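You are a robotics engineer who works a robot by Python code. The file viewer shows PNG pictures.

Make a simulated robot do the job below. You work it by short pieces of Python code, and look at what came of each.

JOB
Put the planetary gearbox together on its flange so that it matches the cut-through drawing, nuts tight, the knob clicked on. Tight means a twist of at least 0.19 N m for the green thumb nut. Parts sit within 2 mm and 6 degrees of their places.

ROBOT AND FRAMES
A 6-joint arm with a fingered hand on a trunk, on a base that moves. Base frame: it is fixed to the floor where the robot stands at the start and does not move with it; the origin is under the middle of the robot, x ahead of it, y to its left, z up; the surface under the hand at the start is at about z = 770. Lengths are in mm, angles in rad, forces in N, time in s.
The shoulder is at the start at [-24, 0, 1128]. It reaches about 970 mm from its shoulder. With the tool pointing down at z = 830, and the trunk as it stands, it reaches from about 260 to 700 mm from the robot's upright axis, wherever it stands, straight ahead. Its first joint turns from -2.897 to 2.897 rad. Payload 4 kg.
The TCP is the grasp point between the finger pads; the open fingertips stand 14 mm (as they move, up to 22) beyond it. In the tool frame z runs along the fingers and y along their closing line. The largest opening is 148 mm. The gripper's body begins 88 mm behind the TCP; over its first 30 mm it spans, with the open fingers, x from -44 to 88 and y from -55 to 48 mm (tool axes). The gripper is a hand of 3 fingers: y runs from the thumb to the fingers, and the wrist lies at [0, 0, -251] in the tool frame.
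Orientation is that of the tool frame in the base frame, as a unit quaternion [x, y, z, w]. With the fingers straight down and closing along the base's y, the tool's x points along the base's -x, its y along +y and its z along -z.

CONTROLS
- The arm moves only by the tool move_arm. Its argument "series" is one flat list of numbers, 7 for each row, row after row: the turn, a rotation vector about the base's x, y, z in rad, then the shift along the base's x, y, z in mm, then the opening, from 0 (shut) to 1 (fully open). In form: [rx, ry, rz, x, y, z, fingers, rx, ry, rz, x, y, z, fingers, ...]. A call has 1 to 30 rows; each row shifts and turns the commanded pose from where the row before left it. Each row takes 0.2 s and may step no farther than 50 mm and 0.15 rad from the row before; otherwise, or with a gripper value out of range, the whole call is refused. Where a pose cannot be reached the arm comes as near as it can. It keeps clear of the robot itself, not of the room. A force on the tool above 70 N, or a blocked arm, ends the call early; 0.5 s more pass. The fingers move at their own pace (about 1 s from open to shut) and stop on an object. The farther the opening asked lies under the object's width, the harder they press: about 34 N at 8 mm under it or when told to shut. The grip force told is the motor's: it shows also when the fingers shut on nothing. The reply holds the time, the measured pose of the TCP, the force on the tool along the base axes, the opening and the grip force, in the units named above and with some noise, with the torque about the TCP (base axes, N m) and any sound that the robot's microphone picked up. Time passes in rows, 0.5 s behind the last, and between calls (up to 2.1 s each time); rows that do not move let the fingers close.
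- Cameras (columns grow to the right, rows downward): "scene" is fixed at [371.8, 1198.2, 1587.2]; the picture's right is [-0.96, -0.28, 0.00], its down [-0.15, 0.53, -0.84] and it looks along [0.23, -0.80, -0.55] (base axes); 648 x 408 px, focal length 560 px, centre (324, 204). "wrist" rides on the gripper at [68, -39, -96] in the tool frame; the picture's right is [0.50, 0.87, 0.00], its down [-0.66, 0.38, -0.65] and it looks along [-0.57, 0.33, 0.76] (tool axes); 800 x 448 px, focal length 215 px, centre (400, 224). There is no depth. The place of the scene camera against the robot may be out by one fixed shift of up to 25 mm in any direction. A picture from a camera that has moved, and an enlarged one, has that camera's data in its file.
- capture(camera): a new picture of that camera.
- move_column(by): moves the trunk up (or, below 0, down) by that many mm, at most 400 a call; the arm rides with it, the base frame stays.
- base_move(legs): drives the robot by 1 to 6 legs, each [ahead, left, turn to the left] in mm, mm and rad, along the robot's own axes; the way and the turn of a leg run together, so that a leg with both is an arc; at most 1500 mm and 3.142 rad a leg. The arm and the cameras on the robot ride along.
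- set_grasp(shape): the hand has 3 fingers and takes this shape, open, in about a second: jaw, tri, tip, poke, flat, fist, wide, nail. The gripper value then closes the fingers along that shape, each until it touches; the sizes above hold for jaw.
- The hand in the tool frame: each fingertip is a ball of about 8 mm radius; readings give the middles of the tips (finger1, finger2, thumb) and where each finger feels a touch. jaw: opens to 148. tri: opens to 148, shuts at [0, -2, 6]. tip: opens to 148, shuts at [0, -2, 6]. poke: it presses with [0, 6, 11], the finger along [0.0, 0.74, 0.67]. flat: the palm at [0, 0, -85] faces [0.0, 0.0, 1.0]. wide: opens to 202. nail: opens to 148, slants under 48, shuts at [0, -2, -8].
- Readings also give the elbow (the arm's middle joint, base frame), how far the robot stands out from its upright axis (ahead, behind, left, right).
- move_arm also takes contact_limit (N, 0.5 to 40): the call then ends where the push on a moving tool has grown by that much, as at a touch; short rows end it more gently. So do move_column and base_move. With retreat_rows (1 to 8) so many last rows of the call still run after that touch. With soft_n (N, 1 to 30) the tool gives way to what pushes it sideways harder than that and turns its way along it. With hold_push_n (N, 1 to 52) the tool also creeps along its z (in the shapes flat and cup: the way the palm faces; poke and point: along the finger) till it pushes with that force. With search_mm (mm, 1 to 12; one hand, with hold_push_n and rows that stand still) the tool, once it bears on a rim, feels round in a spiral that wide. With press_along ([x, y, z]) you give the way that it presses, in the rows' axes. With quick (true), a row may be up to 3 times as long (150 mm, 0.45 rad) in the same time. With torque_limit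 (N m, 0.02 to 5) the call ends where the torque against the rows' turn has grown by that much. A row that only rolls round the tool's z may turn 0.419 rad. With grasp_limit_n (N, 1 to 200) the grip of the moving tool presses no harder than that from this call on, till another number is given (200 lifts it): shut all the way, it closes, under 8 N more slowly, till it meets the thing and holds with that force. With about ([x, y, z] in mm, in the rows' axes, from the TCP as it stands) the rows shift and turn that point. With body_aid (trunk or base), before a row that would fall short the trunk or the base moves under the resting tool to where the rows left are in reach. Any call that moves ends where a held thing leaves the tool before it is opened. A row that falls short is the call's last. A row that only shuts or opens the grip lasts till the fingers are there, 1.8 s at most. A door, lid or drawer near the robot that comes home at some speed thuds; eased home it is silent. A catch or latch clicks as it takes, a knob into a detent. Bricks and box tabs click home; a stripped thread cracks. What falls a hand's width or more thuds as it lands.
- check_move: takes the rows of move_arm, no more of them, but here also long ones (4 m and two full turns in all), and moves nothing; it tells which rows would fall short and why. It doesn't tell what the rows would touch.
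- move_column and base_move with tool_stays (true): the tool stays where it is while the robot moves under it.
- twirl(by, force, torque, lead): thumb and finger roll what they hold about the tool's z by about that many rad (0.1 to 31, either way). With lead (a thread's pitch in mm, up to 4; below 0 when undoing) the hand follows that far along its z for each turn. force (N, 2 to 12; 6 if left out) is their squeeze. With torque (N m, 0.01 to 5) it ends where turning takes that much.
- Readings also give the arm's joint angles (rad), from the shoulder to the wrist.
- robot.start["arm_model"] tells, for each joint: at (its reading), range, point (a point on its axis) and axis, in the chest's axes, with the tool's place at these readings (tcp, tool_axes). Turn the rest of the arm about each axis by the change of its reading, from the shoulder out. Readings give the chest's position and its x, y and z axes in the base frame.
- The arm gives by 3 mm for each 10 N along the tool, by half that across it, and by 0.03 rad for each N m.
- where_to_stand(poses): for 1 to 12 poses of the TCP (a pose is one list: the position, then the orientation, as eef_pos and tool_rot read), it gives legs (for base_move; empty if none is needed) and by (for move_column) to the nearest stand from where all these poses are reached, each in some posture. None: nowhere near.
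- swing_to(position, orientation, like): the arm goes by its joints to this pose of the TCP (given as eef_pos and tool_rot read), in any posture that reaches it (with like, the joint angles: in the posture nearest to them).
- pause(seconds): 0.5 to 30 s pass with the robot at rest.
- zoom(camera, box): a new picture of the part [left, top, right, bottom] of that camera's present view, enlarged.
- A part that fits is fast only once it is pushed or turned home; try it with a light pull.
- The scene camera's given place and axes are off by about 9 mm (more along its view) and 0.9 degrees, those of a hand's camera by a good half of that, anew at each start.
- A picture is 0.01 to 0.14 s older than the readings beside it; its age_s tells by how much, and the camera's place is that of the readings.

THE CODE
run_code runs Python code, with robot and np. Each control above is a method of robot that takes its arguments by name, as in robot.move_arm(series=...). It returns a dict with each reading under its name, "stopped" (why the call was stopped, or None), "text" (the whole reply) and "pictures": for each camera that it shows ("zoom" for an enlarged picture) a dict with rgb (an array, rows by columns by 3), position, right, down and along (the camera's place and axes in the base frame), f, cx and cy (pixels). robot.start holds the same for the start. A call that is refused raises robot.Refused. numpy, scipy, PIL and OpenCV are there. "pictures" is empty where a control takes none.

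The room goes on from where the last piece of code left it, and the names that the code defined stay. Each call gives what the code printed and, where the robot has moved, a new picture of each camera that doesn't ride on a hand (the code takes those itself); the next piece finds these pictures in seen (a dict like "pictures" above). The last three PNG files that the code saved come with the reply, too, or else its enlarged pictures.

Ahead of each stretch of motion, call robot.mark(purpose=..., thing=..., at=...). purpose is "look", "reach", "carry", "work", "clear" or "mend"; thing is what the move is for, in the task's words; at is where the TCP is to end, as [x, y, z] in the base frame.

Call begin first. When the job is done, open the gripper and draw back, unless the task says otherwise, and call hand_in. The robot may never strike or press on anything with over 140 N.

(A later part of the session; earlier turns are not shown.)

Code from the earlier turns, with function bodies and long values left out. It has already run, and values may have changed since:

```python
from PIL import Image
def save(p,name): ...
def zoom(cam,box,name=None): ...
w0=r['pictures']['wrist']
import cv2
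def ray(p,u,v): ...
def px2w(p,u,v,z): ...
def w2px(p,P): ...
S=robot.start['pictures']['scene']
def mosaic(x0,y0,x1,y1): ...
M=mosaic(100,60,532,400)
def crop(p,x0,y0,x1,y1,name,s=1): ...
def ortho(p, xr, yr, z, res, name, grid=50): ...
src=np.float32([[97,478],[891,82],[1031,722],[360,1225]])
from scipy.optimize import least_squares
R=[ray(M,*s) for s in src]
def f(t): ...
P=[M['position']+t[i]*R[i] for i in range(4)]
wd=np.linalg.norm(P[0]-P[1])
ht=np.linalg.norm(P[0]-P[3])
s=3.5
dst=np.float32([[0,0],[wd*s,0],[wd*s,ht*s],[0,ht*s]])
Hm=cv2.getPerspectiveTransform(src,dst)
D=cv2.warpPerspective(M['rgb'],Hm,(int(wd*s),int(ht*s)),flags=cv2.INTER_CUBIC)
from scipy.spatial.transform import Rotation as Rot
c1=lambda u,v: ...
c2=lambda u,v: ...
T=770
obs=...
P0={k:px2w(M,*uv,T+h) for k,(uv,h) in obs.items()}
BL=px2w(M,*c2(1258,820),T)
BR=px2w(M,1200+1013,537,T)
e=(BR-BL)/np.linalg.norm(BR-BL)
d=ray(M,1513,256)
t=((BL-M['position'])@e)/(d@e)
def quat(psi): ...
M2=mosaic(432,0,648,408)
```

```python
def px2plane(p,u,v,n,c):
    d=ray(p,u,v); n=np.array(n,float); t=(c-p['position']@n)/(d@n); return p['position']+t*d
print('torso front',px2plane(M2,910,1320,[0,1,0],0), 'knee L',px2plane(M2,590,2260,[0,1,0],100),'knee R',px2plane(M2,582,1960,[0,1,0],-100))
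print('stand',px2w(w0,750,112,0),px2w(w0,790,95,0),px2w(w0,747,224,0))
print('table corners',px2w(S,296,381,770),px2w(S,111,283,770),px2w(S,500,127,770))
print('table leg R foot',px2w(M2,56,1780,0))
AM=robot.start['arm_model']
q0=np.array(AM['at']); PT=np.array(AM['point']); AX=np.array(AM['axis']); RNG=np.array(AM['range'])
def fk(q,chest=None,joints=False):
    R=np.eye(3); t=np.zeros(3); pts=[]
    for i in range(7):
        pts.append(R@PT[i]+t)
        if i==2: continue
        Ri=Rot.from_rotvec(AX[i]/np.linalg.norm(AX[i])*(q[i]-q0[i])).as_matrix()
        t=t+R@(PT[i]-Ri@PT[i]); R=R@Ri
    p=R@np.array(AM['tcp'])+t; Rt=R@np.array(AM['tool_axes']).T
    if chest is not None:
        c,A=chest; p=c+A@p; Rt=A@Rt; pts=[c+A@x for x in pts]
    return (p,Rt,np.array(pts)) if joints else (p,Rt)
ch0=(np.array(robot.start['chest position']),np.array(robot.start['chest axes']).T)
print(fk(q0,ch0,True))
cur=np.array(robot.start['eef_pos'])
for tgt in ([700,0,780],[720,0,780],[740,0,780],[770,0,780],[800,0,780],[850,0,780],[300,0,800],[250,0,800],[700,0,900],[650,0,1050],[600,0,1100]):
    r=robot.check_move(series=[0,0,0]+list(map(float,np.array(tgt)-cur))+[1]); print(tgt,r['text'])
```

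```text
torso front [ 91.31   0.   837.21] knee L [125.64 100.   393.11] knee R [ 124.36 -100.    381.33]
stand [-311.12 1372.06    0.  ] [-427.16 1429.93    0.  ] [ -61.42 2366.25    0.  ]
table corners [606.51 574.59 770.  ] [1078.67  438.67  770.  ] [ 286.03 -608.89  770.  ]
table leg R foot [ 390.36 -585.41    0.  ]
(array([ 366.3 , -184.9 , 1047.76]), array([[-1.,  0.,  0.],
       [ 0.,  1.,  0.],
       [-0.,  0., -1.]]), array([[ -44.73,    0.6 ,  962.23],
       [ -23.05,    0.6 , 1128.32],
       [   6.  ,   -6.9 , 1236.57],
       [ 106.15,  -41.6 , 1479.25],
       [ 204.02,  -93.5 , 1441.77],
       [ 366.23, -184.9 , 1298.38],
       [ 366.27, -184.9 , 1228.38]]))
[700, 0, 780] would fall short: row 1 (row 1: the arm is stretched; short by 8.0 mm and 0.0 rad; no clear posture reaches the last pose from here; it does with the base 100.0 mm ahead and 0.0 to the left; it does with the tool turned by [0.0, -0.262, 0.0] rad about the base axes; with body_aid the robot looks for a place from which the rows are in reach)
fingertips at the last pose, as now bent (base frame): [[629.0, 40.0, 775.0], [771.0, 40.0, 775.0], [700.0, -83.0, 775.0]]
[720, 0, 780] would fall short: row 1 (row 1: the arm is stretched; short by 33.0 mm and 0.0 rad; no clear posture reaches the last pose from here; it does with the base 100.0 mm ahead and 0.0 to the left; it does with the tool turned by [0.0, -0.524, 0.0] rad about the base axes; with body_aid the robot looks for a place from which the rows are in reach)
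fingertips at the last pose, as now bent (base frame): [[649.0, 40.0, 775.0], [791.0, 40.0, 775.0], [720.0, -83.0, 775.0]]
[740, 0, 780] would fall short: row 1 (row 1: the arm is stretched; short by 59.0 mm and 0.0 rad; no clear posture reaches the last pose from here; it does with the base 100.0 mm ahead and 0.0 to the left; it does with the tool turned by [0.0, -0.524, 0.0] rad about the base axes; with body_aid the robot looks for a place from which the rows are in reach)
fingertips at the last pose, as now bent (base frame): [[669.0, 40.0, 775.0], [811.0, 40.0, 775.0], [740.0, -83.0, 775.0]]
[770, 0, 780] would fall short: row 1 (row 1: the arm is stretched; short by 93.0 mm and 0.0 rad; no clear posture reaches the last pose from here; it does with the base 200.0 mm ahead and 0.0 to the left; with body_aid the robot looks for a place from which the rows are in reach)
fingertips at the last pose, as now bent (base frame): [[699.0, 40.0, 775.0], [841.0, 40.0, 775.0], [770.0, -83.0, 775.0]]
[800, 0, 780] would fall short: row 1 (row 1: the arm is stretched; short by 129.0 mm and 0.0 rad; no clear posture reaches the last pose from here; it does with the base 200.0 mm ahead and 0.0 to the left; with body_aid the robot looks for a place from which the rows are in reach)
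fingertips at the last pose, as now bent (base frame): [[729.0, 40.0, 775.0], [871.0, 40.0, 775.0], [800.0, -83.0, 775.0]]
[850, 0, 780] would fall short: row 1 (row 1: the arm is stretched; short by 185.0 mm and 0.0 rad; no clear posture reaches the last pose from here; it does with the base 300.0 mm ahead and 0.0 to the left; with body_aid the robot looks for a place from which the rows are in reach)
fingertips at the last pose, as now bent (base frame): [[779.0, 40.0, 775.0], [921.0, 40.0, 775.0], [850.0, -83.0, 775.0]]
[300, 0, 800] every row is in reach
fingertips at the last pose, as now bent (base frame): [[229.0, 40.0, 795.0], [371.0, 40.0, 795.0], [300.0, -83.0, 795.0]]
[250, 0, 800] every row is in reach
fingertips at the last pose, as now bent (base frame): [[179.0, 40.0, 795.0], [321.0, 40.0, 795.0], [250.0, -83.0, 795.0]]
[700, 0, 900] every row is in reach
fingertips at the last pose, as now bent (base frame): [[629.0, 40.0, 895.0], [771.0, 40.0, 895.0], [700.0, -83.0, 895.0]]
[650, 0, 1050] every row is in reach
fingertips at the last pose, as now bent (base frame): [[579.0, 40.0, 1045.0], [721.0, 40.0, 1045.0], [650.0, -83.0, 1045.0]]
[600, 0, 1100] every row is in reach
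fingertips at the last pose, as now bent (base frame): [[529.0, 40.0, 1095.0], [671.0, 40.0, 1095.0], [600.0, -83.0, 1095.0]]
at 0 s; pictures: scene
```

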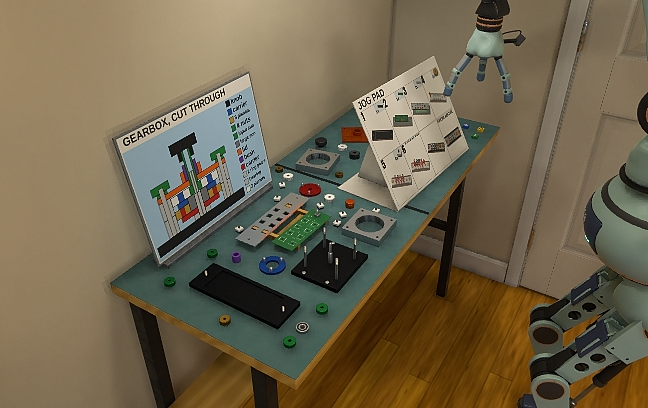

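```python
th=np.arctan2(-(606.51-286.03),(574.59+608.89)); print(th)
nT=np.array([np.cos(th),np.sin(th),0]); tT=np.array([-np.sin(th),np.cos(th),0])
D0=np.array([606.51,574.59,0])@nT
ds=lambda p:(round(float(np.asarray(p)@nT-D0),1),round(float(np.asarray(p)@tT),1))
a=px2w(M2,0,1550,0); b=px2w(M2,430,1700,0); print(ds(a),ds(b))
p=zoom('scene',[330,0,438,68],'z1.png')
sw=(ds(a)[1]+ds(b)[1])/2-12
for uv in ((393,10),(388,70)):
    c=px2plane(S,*uv,tT,sw); print(ds(c),c)
print({k:ds(v) for k,v in P0.items()})
crop(M2,0,0,700,700,'c1.png',1.8)
```

```text
-0.2644523011706509
(223.5, -677.3) (-100.2, -678.5)
(500.8, -689.9) [ 723.22 -910.59 1047.36]
(505.3, -689.9) [ 727.51 -911.75  817.32]
{'bearing': (59.1, 602.0), 'nutA': (51.6, 540.8), 'nutB': (57.3, 649.0), 'nutC': (363.4, 518.0), 'nutD': (376.5, 642.3), 'gold1': (202.1, 666.9), 'bush': (305.9, 501.1), 'blue': (223.6, 475.5), 'studFL': (71.4, 448.5), 'studBL': (151.7, 447.7), 'studFR': (71.5, 367.5), 'shaft': (111.8, 407.5), 'studBR': (152.0, 367.0), 'red': (324.8, 159.1), 'white1': (255.8, 170.8), 'white2': (413.8, 135.7), 'white3': (371.1, -99.6), 'gold2': (295.9, 49.8), 'gold3': (460.0, 114.4), 'sun': (314.0, -73.3), 'knob': (438.2, -81.6), 'lid': (377.1, -206.5), 'r1a': (142.6, 197.2), 'r1b': (61.6, 196.2), 'r1c': (60.0, 277.6), 'r1d': (140.5, 278.7), 'r2a': (430.3, -9.4), 'r2b': (351.0, -23.1), 'r2c': (336.2, 57.4), 'r2d': (415.9, 71.1), 'lida': (433.2, -220.4), 'lidb': (390.3, -150.5)}
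at 0 s; pictures: z1.png, c1.png
```

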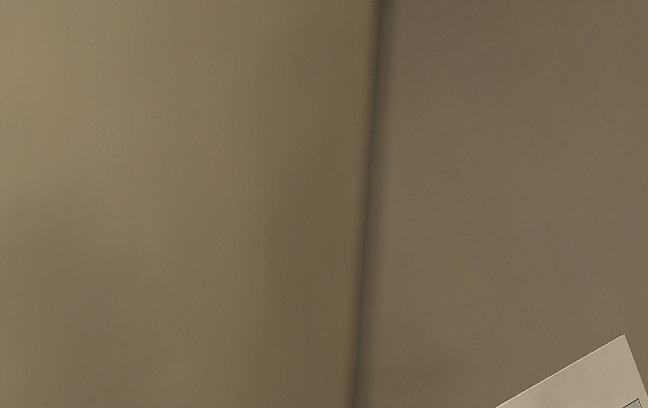

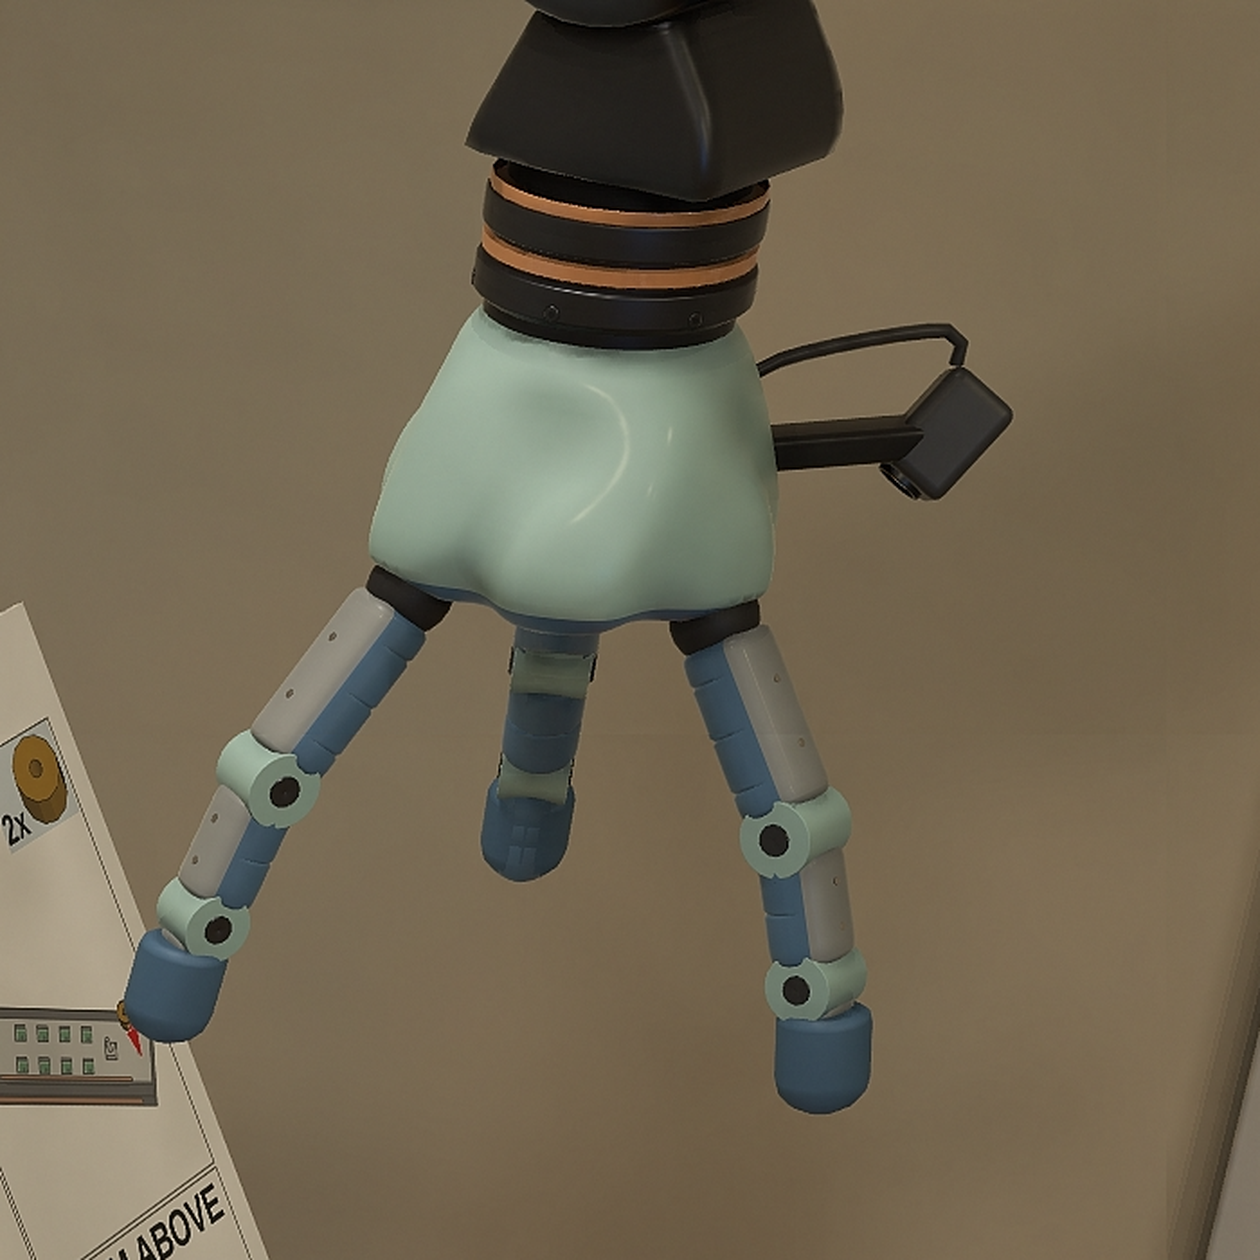

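```python
import pickle
LOG=[]; ST={'r':robot.start,'g':1.0}
def upd(r,show=True):
    ST['r']=r; LOG.append({k:v for k,v in r.items() if k!='pictures'})
    if show:
        p,R=pose(); tz=R[:,2]
        print('t',r['time'],'pos',p,'yaw %.1f tilt(%.2f,%.2f)'%(np.degrees(yaw_of(R)),np.degrees(tz[0]),np.degrees(tz[1])),'F',r['contact_force'],'T',r['wrist_torque'],'gap',r['finger_gap'],'gf',r['grasp_force'],'stopped:',r['stopped'])
        ex={k:v for k,v in r.items() if k not in robot.start and k!='pictures'}
        if ex: print('   ',ex)
    return r
def pose(r=None):
    r=r or ST['r']; return np.array(r['eef_pos'],float),Rot.from_quat(r['tool_rot']).as_matrix()
RD=Rot.from_quat([0,1,0,0]).as_matrix()
def Rz(a): return Rot.from_euler('z',a).as_matrix()
def yaw_of(R):
    Q=R@RD.T; return np.arctan2(Q[1,0]-Q[0,1],Q[0,0]+Q[1,1])
def Ryaw(deg): return Rz(np.radians(deg))@RD
def blend(pts,rad):
    pts=[np.array(p,float) for p in pts]; out=[pts[0]]
    for i in range(1,len(pts)-1):
        a,b,c=pts[i-1],pts[i],pts[i+1]; la=np.linalg.norm(b-a); lc=np.linalg.norm(c-b)
        ra=min(rad,la*(0.9 if i==1 else 0.5)); rc=min(rad,lc*(0.9 if i==len(pts)-2 else 0.5))
        p0=b+(a-b)/la*ra; p2=b+(c-b)/lc*rc
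        for u in np.linspace(0,1,21): out.append((1-u)**2*p0+2*u*(1-u)*b+u*u*p2)
    out.append(pts[-1]); return np.array(out)
def plan(wps,R1=None,g=None,rad=60,vmax=46,rot=(0.0,1.0),gat=0.0,dyaw=None,start=None,nmin=1,wmax=0.145):
    p0,R0=start or pose()
    C=blend([p0]+list(wps),rad); L=np.r_[0,np.cumsum(np.linalg.norm(np.diff(C,axis=0),axis=1))]
    if R1 is None: R1=R0
    if dyaw is None: dy=(yaw_of(R1)-yaw_of(R0)+np.pi)%(2*np.pi)-np.pi
    else:
        dy=yaw_of(R1)-yaw_of(R0); dy+=2*np.pi*np.round((np.radians(dyaw)-dy)/(2*np.pi))
    t0=Rot.from_matrix(R0@(Rz(yaw_of(R0))@RD).T).as_rotvec(); t1=Rot.from_matrix(R1@(Rz(yaw_of(R1))@RD).T).as_rotvec()
    for n in range(nmin,200):
        w=np.minimum(1,np.minimum((np.arange(n)+0.8)/2.6,(n-np.arange(n)-0.45)/3.0)); u=np.r_[0,np.cumsum(w)]/w.sum()
        Pp=np.stack([np.interp(u*L[-1],L,C[:,k]) for k in range(3)],1)
        v=np.clip((u-rot[0])/(rot[1]-rot[0]),0,1)
        Rs=[Rot.from_rotvec(t0+(t1-t0)*x).as_matrix()@Rz(yaw_of(R0)+dy*x)@RD for x in v]
        dr=np.array([Rot.from_matrix(Rs[i+1]@Rs[i].T).as_rotvec() for i in range(n)]); dp=np.diff(Pp,axis=0)
        if np.linalg.norm(dp,axis=1).max()<=vmax and np.linalg.norm(dr,axis=1).max()<=wmax: break
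    gs=np.array([ST['g'] if (g is None or u[i+1]<gat) else g for i in range(n)])
    return np.c_[dr,dp,gs],Pp,Rs
def run(rows,show=True,**kw):
    rows=np.array(rows,float).reshape(-1,7)
    for i in range(0,len(rows),30):
        ch=rows[i:i+30]
        r=robot.move_arm(series=[float(x) for x in ch.ravel()],**kw); ST['g']=float(ch[-1,6]); upd(r,show)
        if r['stopped']: break
    return r
VIEWS=[]
def cap(name=None):
    r=robot.capture(camera='wrist'); p=dict(r['pictures']['wrist']); p['r']={k:v for k,v in r.items() if k!='pictures'}
    if name: save(p,name)
    return p
def mark(purpose,thing,at): robot.mark(purpose=purpose,thing=thing,at=[float(round(x,1)) for x in at])
def wmosaic(k=3):
    # whole wrist view at k times
    W,H=800/k,448/k; img=np.zeros((448*k,800*k,3),np.uint8); infos=[]
    for j in range(k):
        for i in range(k):
            q=zoom('wrist',[i*W,j*H,(i+1)*W,(j+1)*H]); infos.append(q)
    return infos
r=robot.zoom(camera='wrist',box=[0,0,200,112]); print({k:v for k,v in r.items() if k!='pictures'}); q=r['pictures']['zoom']; print(q['rgb'].shape,{k:v for k,v in q.items() if k!='rgb'})
r=robot.capture(camera='wrist'); print({k:v for k,v in r.items() if k!='pictures'}); print({k:v for k,v in r['pictures']['wrist'].items() if k!='rgb'})
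rows,Pp,Rs=plan([[380,120,1030],[250,380,940]],Ryaw(-90),g=0.32,rad=200)
print(len(rows)); print(robot.check_move(series=[float(x) for x in rows.ravel()])['text'])
```

```text
{'stopped': None, 'text': '4.00 times; it has an f, cx and cy of its own', '4.00 times; it has an f, cx and cy of its own': ''}
(448, 800, 3) {'position': array([ 299. , -224.8, 1143.5]), 'right': array([-0.5 ,  0.87, -0.  ]), 'down': array([0.65, 0.38, 0.65]), 'along': array([ 0.57,  0.33, -0.76]), 'f': 861.4, 'cx': 1600.0, 'cy': 896.0, 'age_s': 0.029}
{'stopped': None, 'text': 'taken', 'taken': ''}
{'position': array([ 299. , -224.8, 1143.5]), 'right': array([-0.5 ,  0.87, -0.  ]), 'down': array([0.65, 0.38, 0.65]), 'along': array([ 0.57,  0.33, -0.76]), 'f': 215.3, 'cx': 400.0, 'cy': 224.0, 'age_s': 0.029}
16
every row is in reach
fingertips at the last pose, as now bent (base frame): [[291.0, 450.0, 935.0], [292.0, 308.0, 935.0], [168.0, 379.0, 935.0]]
at 0 s; pictures: scene, 061_zoom.png
```

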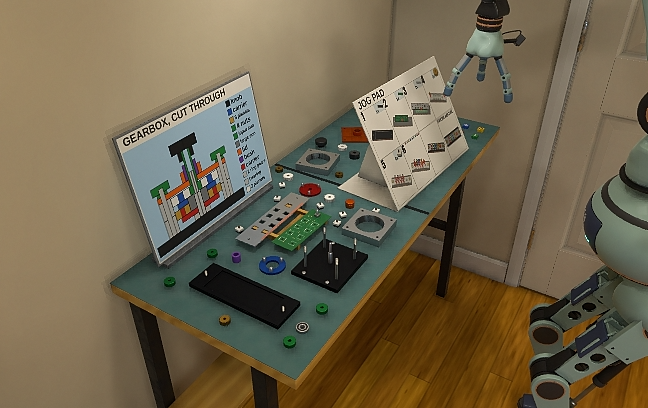

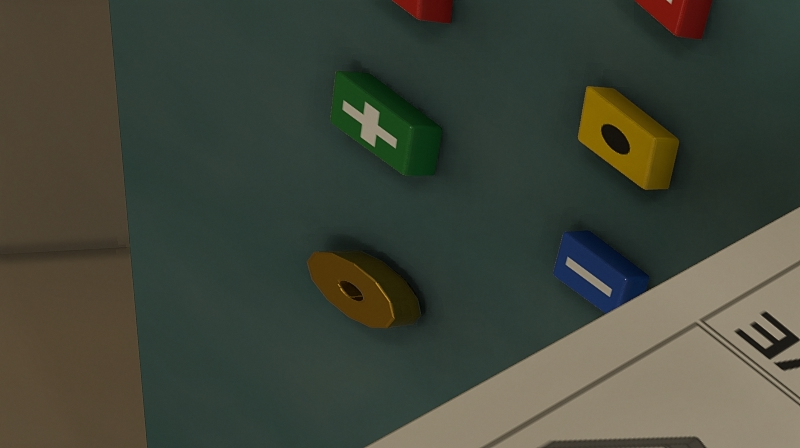

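```python
def view(tag,k=4):
    W,H=800//k,448//k; img=np.zeros((448*k,800*k,3),np.uint8); ps=[]
    for j in range(k):
        for i in range(k):
            q=zoom('wrist',[i*W,j*H,(i+1)*W,(j+1)*H]); img[j*448:(j+1)*448,i*800:(i+1)*800]=q['rgb']; ps.append(q)
    m=dict(ps[0]); m['rgb']=img; m['r']=dict(LOG[-1]) if LOG else {k:v for k,v in robot.start.items() if k!='pictures'}; m['tag']=tag
    m['spread']=np.ptp([q['position'] for q in ps],axis=0)
    VIEWS.append(m); return m
def small(m,name,s=0.5):
    Image.fromarray(cv2.resize(m['rgb'],None,fx=s,fy=s,interpolation=cv2.INTER_AREA)).save(name)
V=view('start'); print(V['spread'])
mark('reach','bearing',[634,452,940])
upd(robot.set_grasp(shape='tip')); print(ST['r']['fingertips'])
rows,Pp,Rs=plan([[380,120,1030],[250,380,940]],Ryaw(-90),g=0.32,rad=200)
run(rows); print(ST['r']['text'])
Ms=mosaic(400,100,616,372); small(Ms,'c1.png',0.7)
V=view('left'); small(V,'c2.png')
```

```text
[0. 0. 0.]
t 0.9 pos [ 365.4 -184.8 1047.2] yaw -0.1 tilt(0.00,0.00) F [0.2, 0.3, -0.5] T [0.01, 0.01, -0.03] gap 147.7 gf 0.1 stopped: None
[[71.2, 41.1, 5.9], [-71.2, 41.1, 6.3], [0.1, -82.1, 5.9]]
t 4.5 pos [250.5 381.5 941.4] yaw -90.0 tilt(-0.08,-0.08) F [0.6, 0.7, 0.3] T [-0.04, 0.0, -0.01] gap 47.8 gf 0.0 stopped: None
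    {"joints allow a turn about the tool's z of": [1.92, -4.014]}
time: 4.5
eef_pos: [250.5, 381.5, 941.4]
tool_rot: [0.707, 0.707, -0.001, 0.0]
contact_force: [0.6, 0.7, 0.3]
wrist_torque: [-0.04, 0.0, -0.01]
finger_gap: 47.8
grasp_force: 0.0
shape: tip
fingertips: [[27.0, 17.0, 5.9], [-27.1, 16.0, 6.3], [0.8, -31.9, 5.9]]
joint angles: [-0.963, 0.45, 0.0, 1.925, -0.162, 0.7, 1.084]
elbow: [128.3, 161.3, 1431.1]
joints allow a turn about the tool's z of: [1.92, -4.014]
trunk travel left (down, up): [-278.0, 39.0]
robot x, y, heading: [3.0, 0.6, 0.002]
stands out: [307.0, 276.0, 476.0, 260.0]
chest position: [-52.8, 0.6, 1132.2]
chest axes: [[0.9916, 0.0, -0.1294], [0.0, 1.0, 0.0], [0.1294, 0.0, 0.9916]]
at 5 s; pictures: scene, c1.png, c2.png
```

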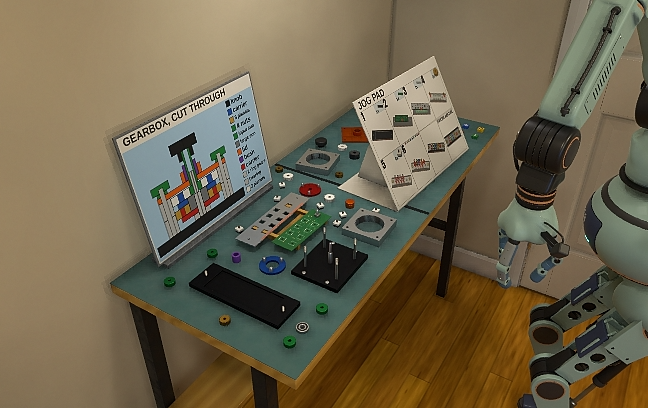

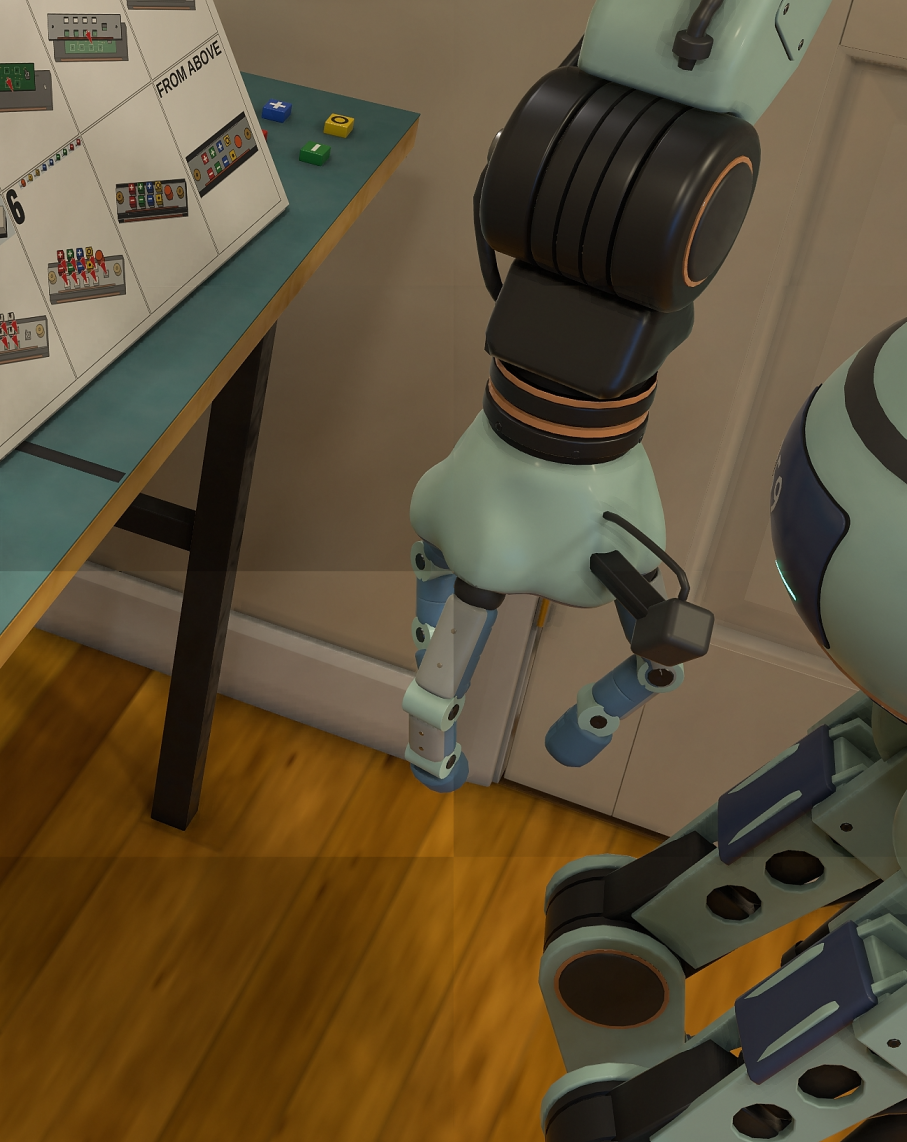

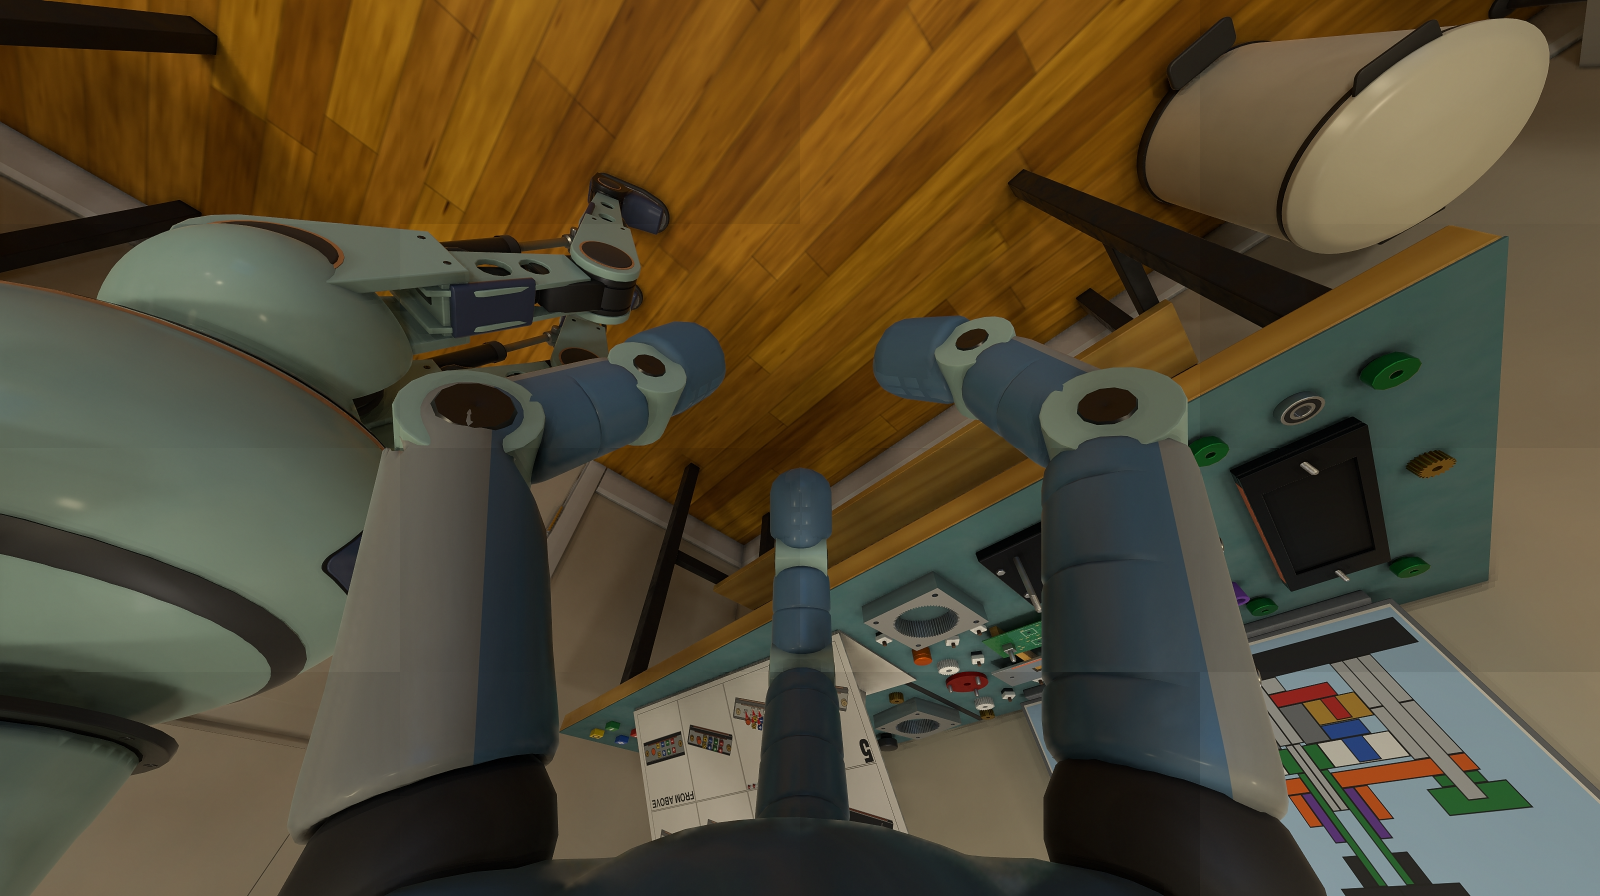

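```python
def goto_stand(d,s,**kw):
    x,y,h=ST['r']['robot x, y, heading']; tgt=nT*(D0+d)+tT*s
    dh=th-h; v=Rz(-h-dh/2)@(tgt-np.array([x,y,0])); k=1 if abs(dh)<1e-3 else (dh/2)/np.sin(dh/2)
    r=upd(robot.base_move(legs=[[float(v[0]*k),float(v[1]*k),float(dh)]],**kw)); b=r['robot x, y, heading']; print(b,ds([b[0],b[1],0])); return r
goto_stand(-170,180)
V=view('over_bearing'); small(V,'c2.png')
Ms=mosaic(216,100,432,372); small(Ms,'c1.png',0.8)
print(ST['r']['text'])
```

```text
t 7.2 pos [648.3 407.7 940.1] yaw -104.7 tilt(-0.16,0.02) F [-1.0, 0.7, -0.3] T [0.0, -0.04, -0.02] gap 47.8 gf 0.1 stopped: None
[308.6, 106.1, -0.255] (-165.1, 183.1)
time: 7.2
eef_pos: [648.3, 407.7, 940.1]
tool_rot: [0.792, 0.611, -0.001, -0.001]
contact_force: [-1.0, 0.7, -0.3]
wrist_torque: [0.0, -0.04, -0.02]
finger_gap: 47.8
grasp_force: 0.1
shape: tip
fingertips: [[27.0, 17.0, 5.9], [-27.1, 16.0, 6.3], [0.8, -31.9, 5.9]]
joint angles: [-0.963, 0.449, 0.0, 1.925, -0.161, 0.7, 1.079]
elbow: [477.0, 225.4, 1432.7]
trunk travel left (down, up): [-278.0, 39.0]
robot x, y, heading: [308.6, 106.1, -0.255]
stands out: [307.0, 276.0, 475.0, 260.0]
chest position: [256.2, 116.6, 1131.9]
chest axes: [[0.9585, -0.254, -0.1291], [0.2562, 0.9666, 0.0001], [0.1247, -0.0332, 0.9916]]
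at 7 s; pictures: scene, c2.png, c1.png
```

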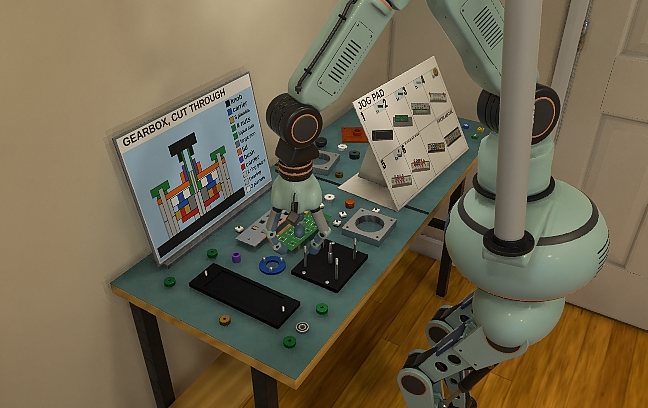

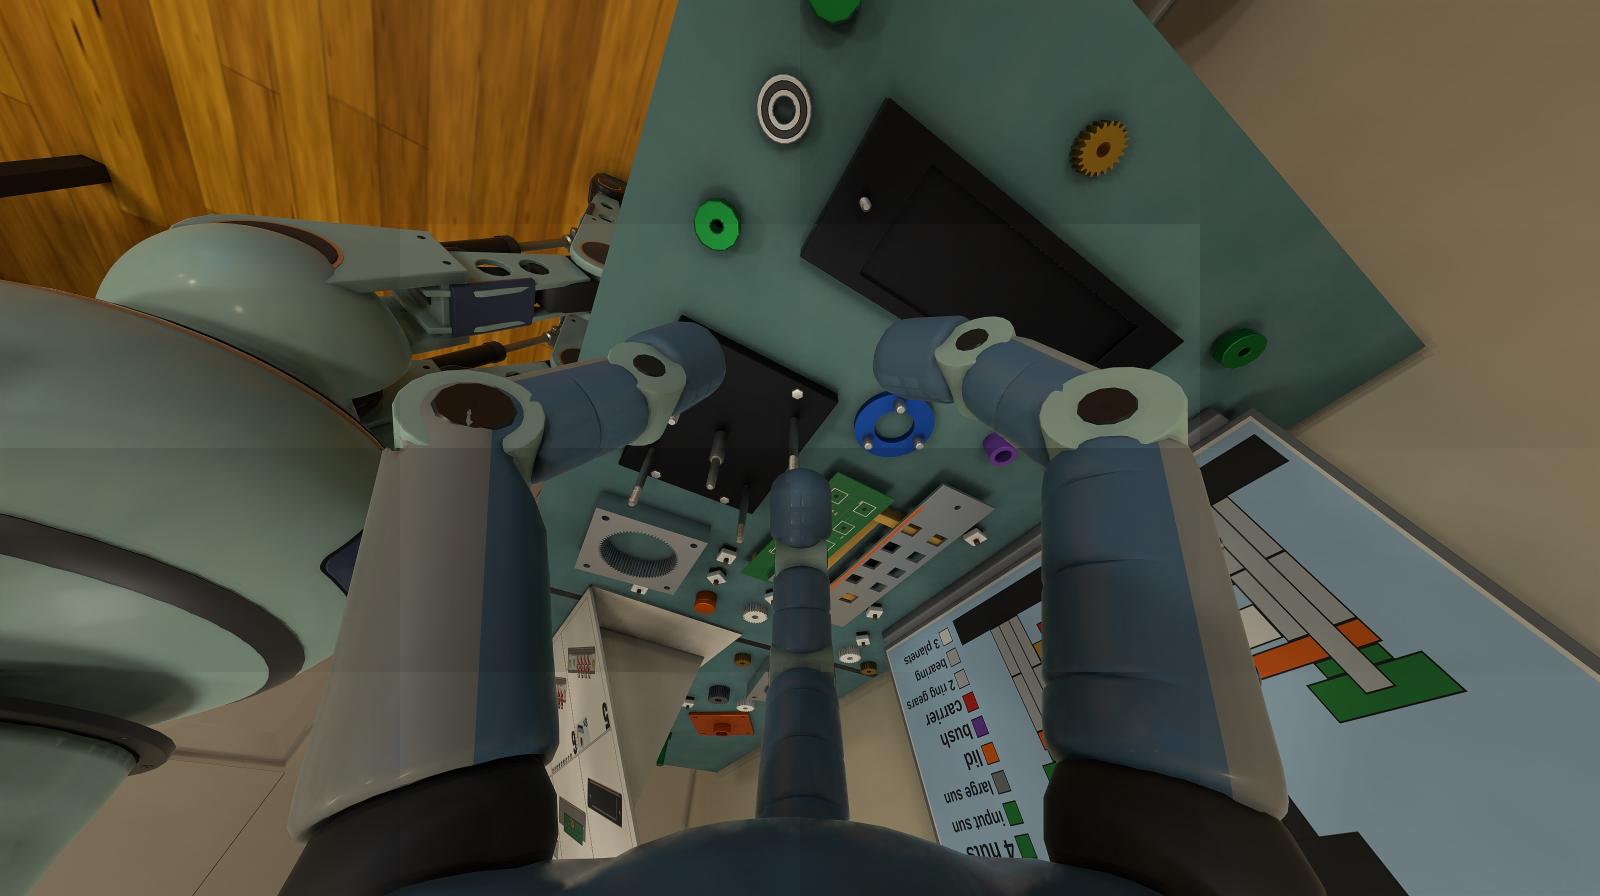

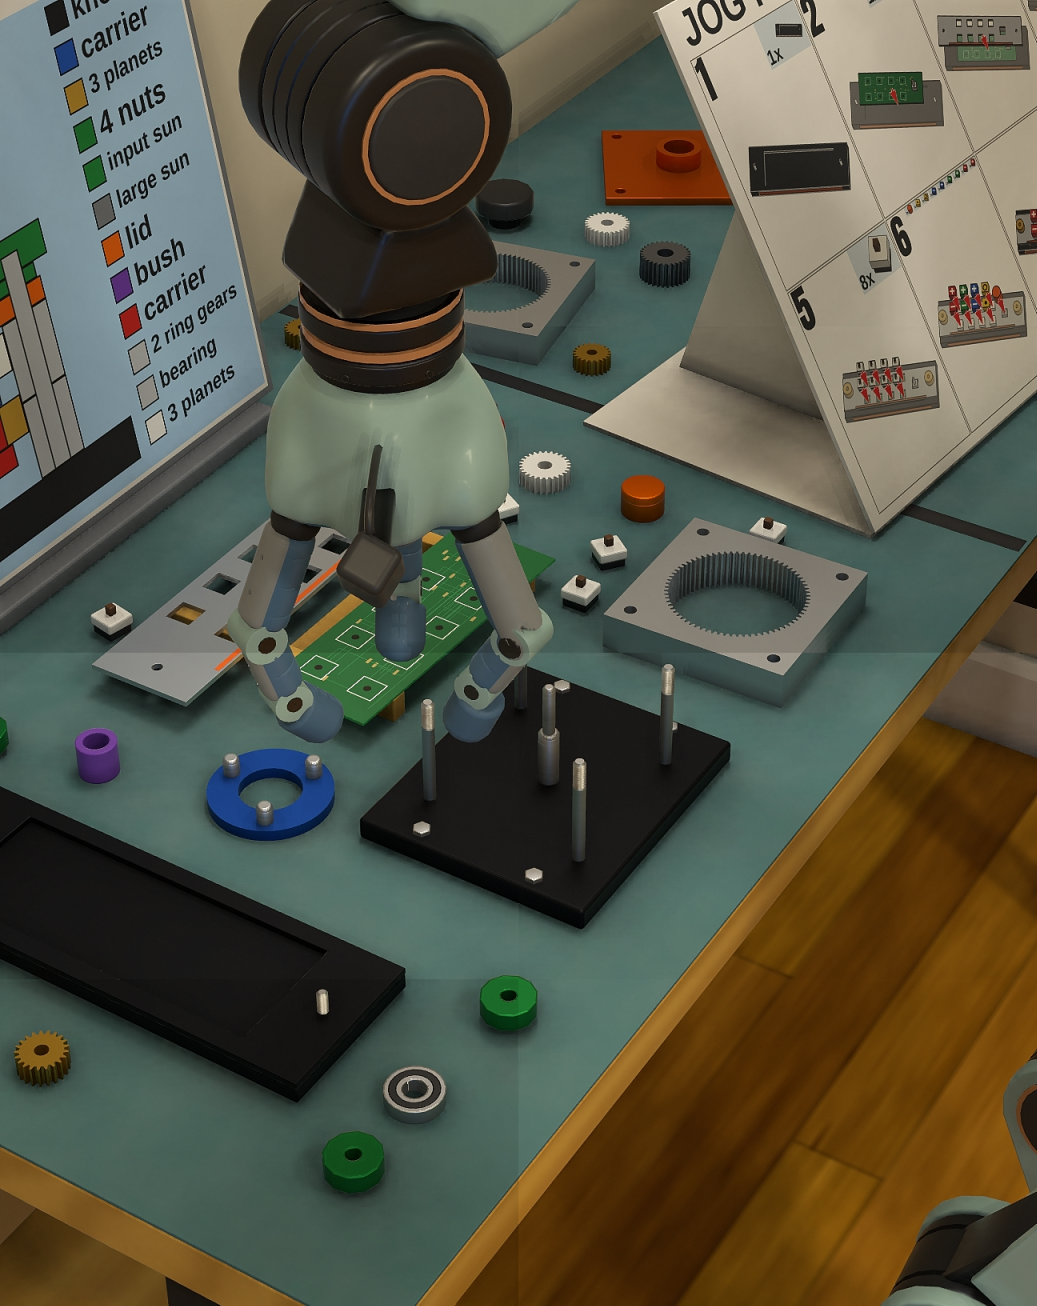

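```python
crop(VIEWS[0],1600,880,2240,1400,'c1.png',2)
crop(VIEWS[2],1100,780,2100,1580,'c2.png',1.5)
crop(VIEWS[1],1660,960,2160,1520,'c3.png',2)
```

```text
at 7 s; pictures: c1.png, c2.png, c3.png
```

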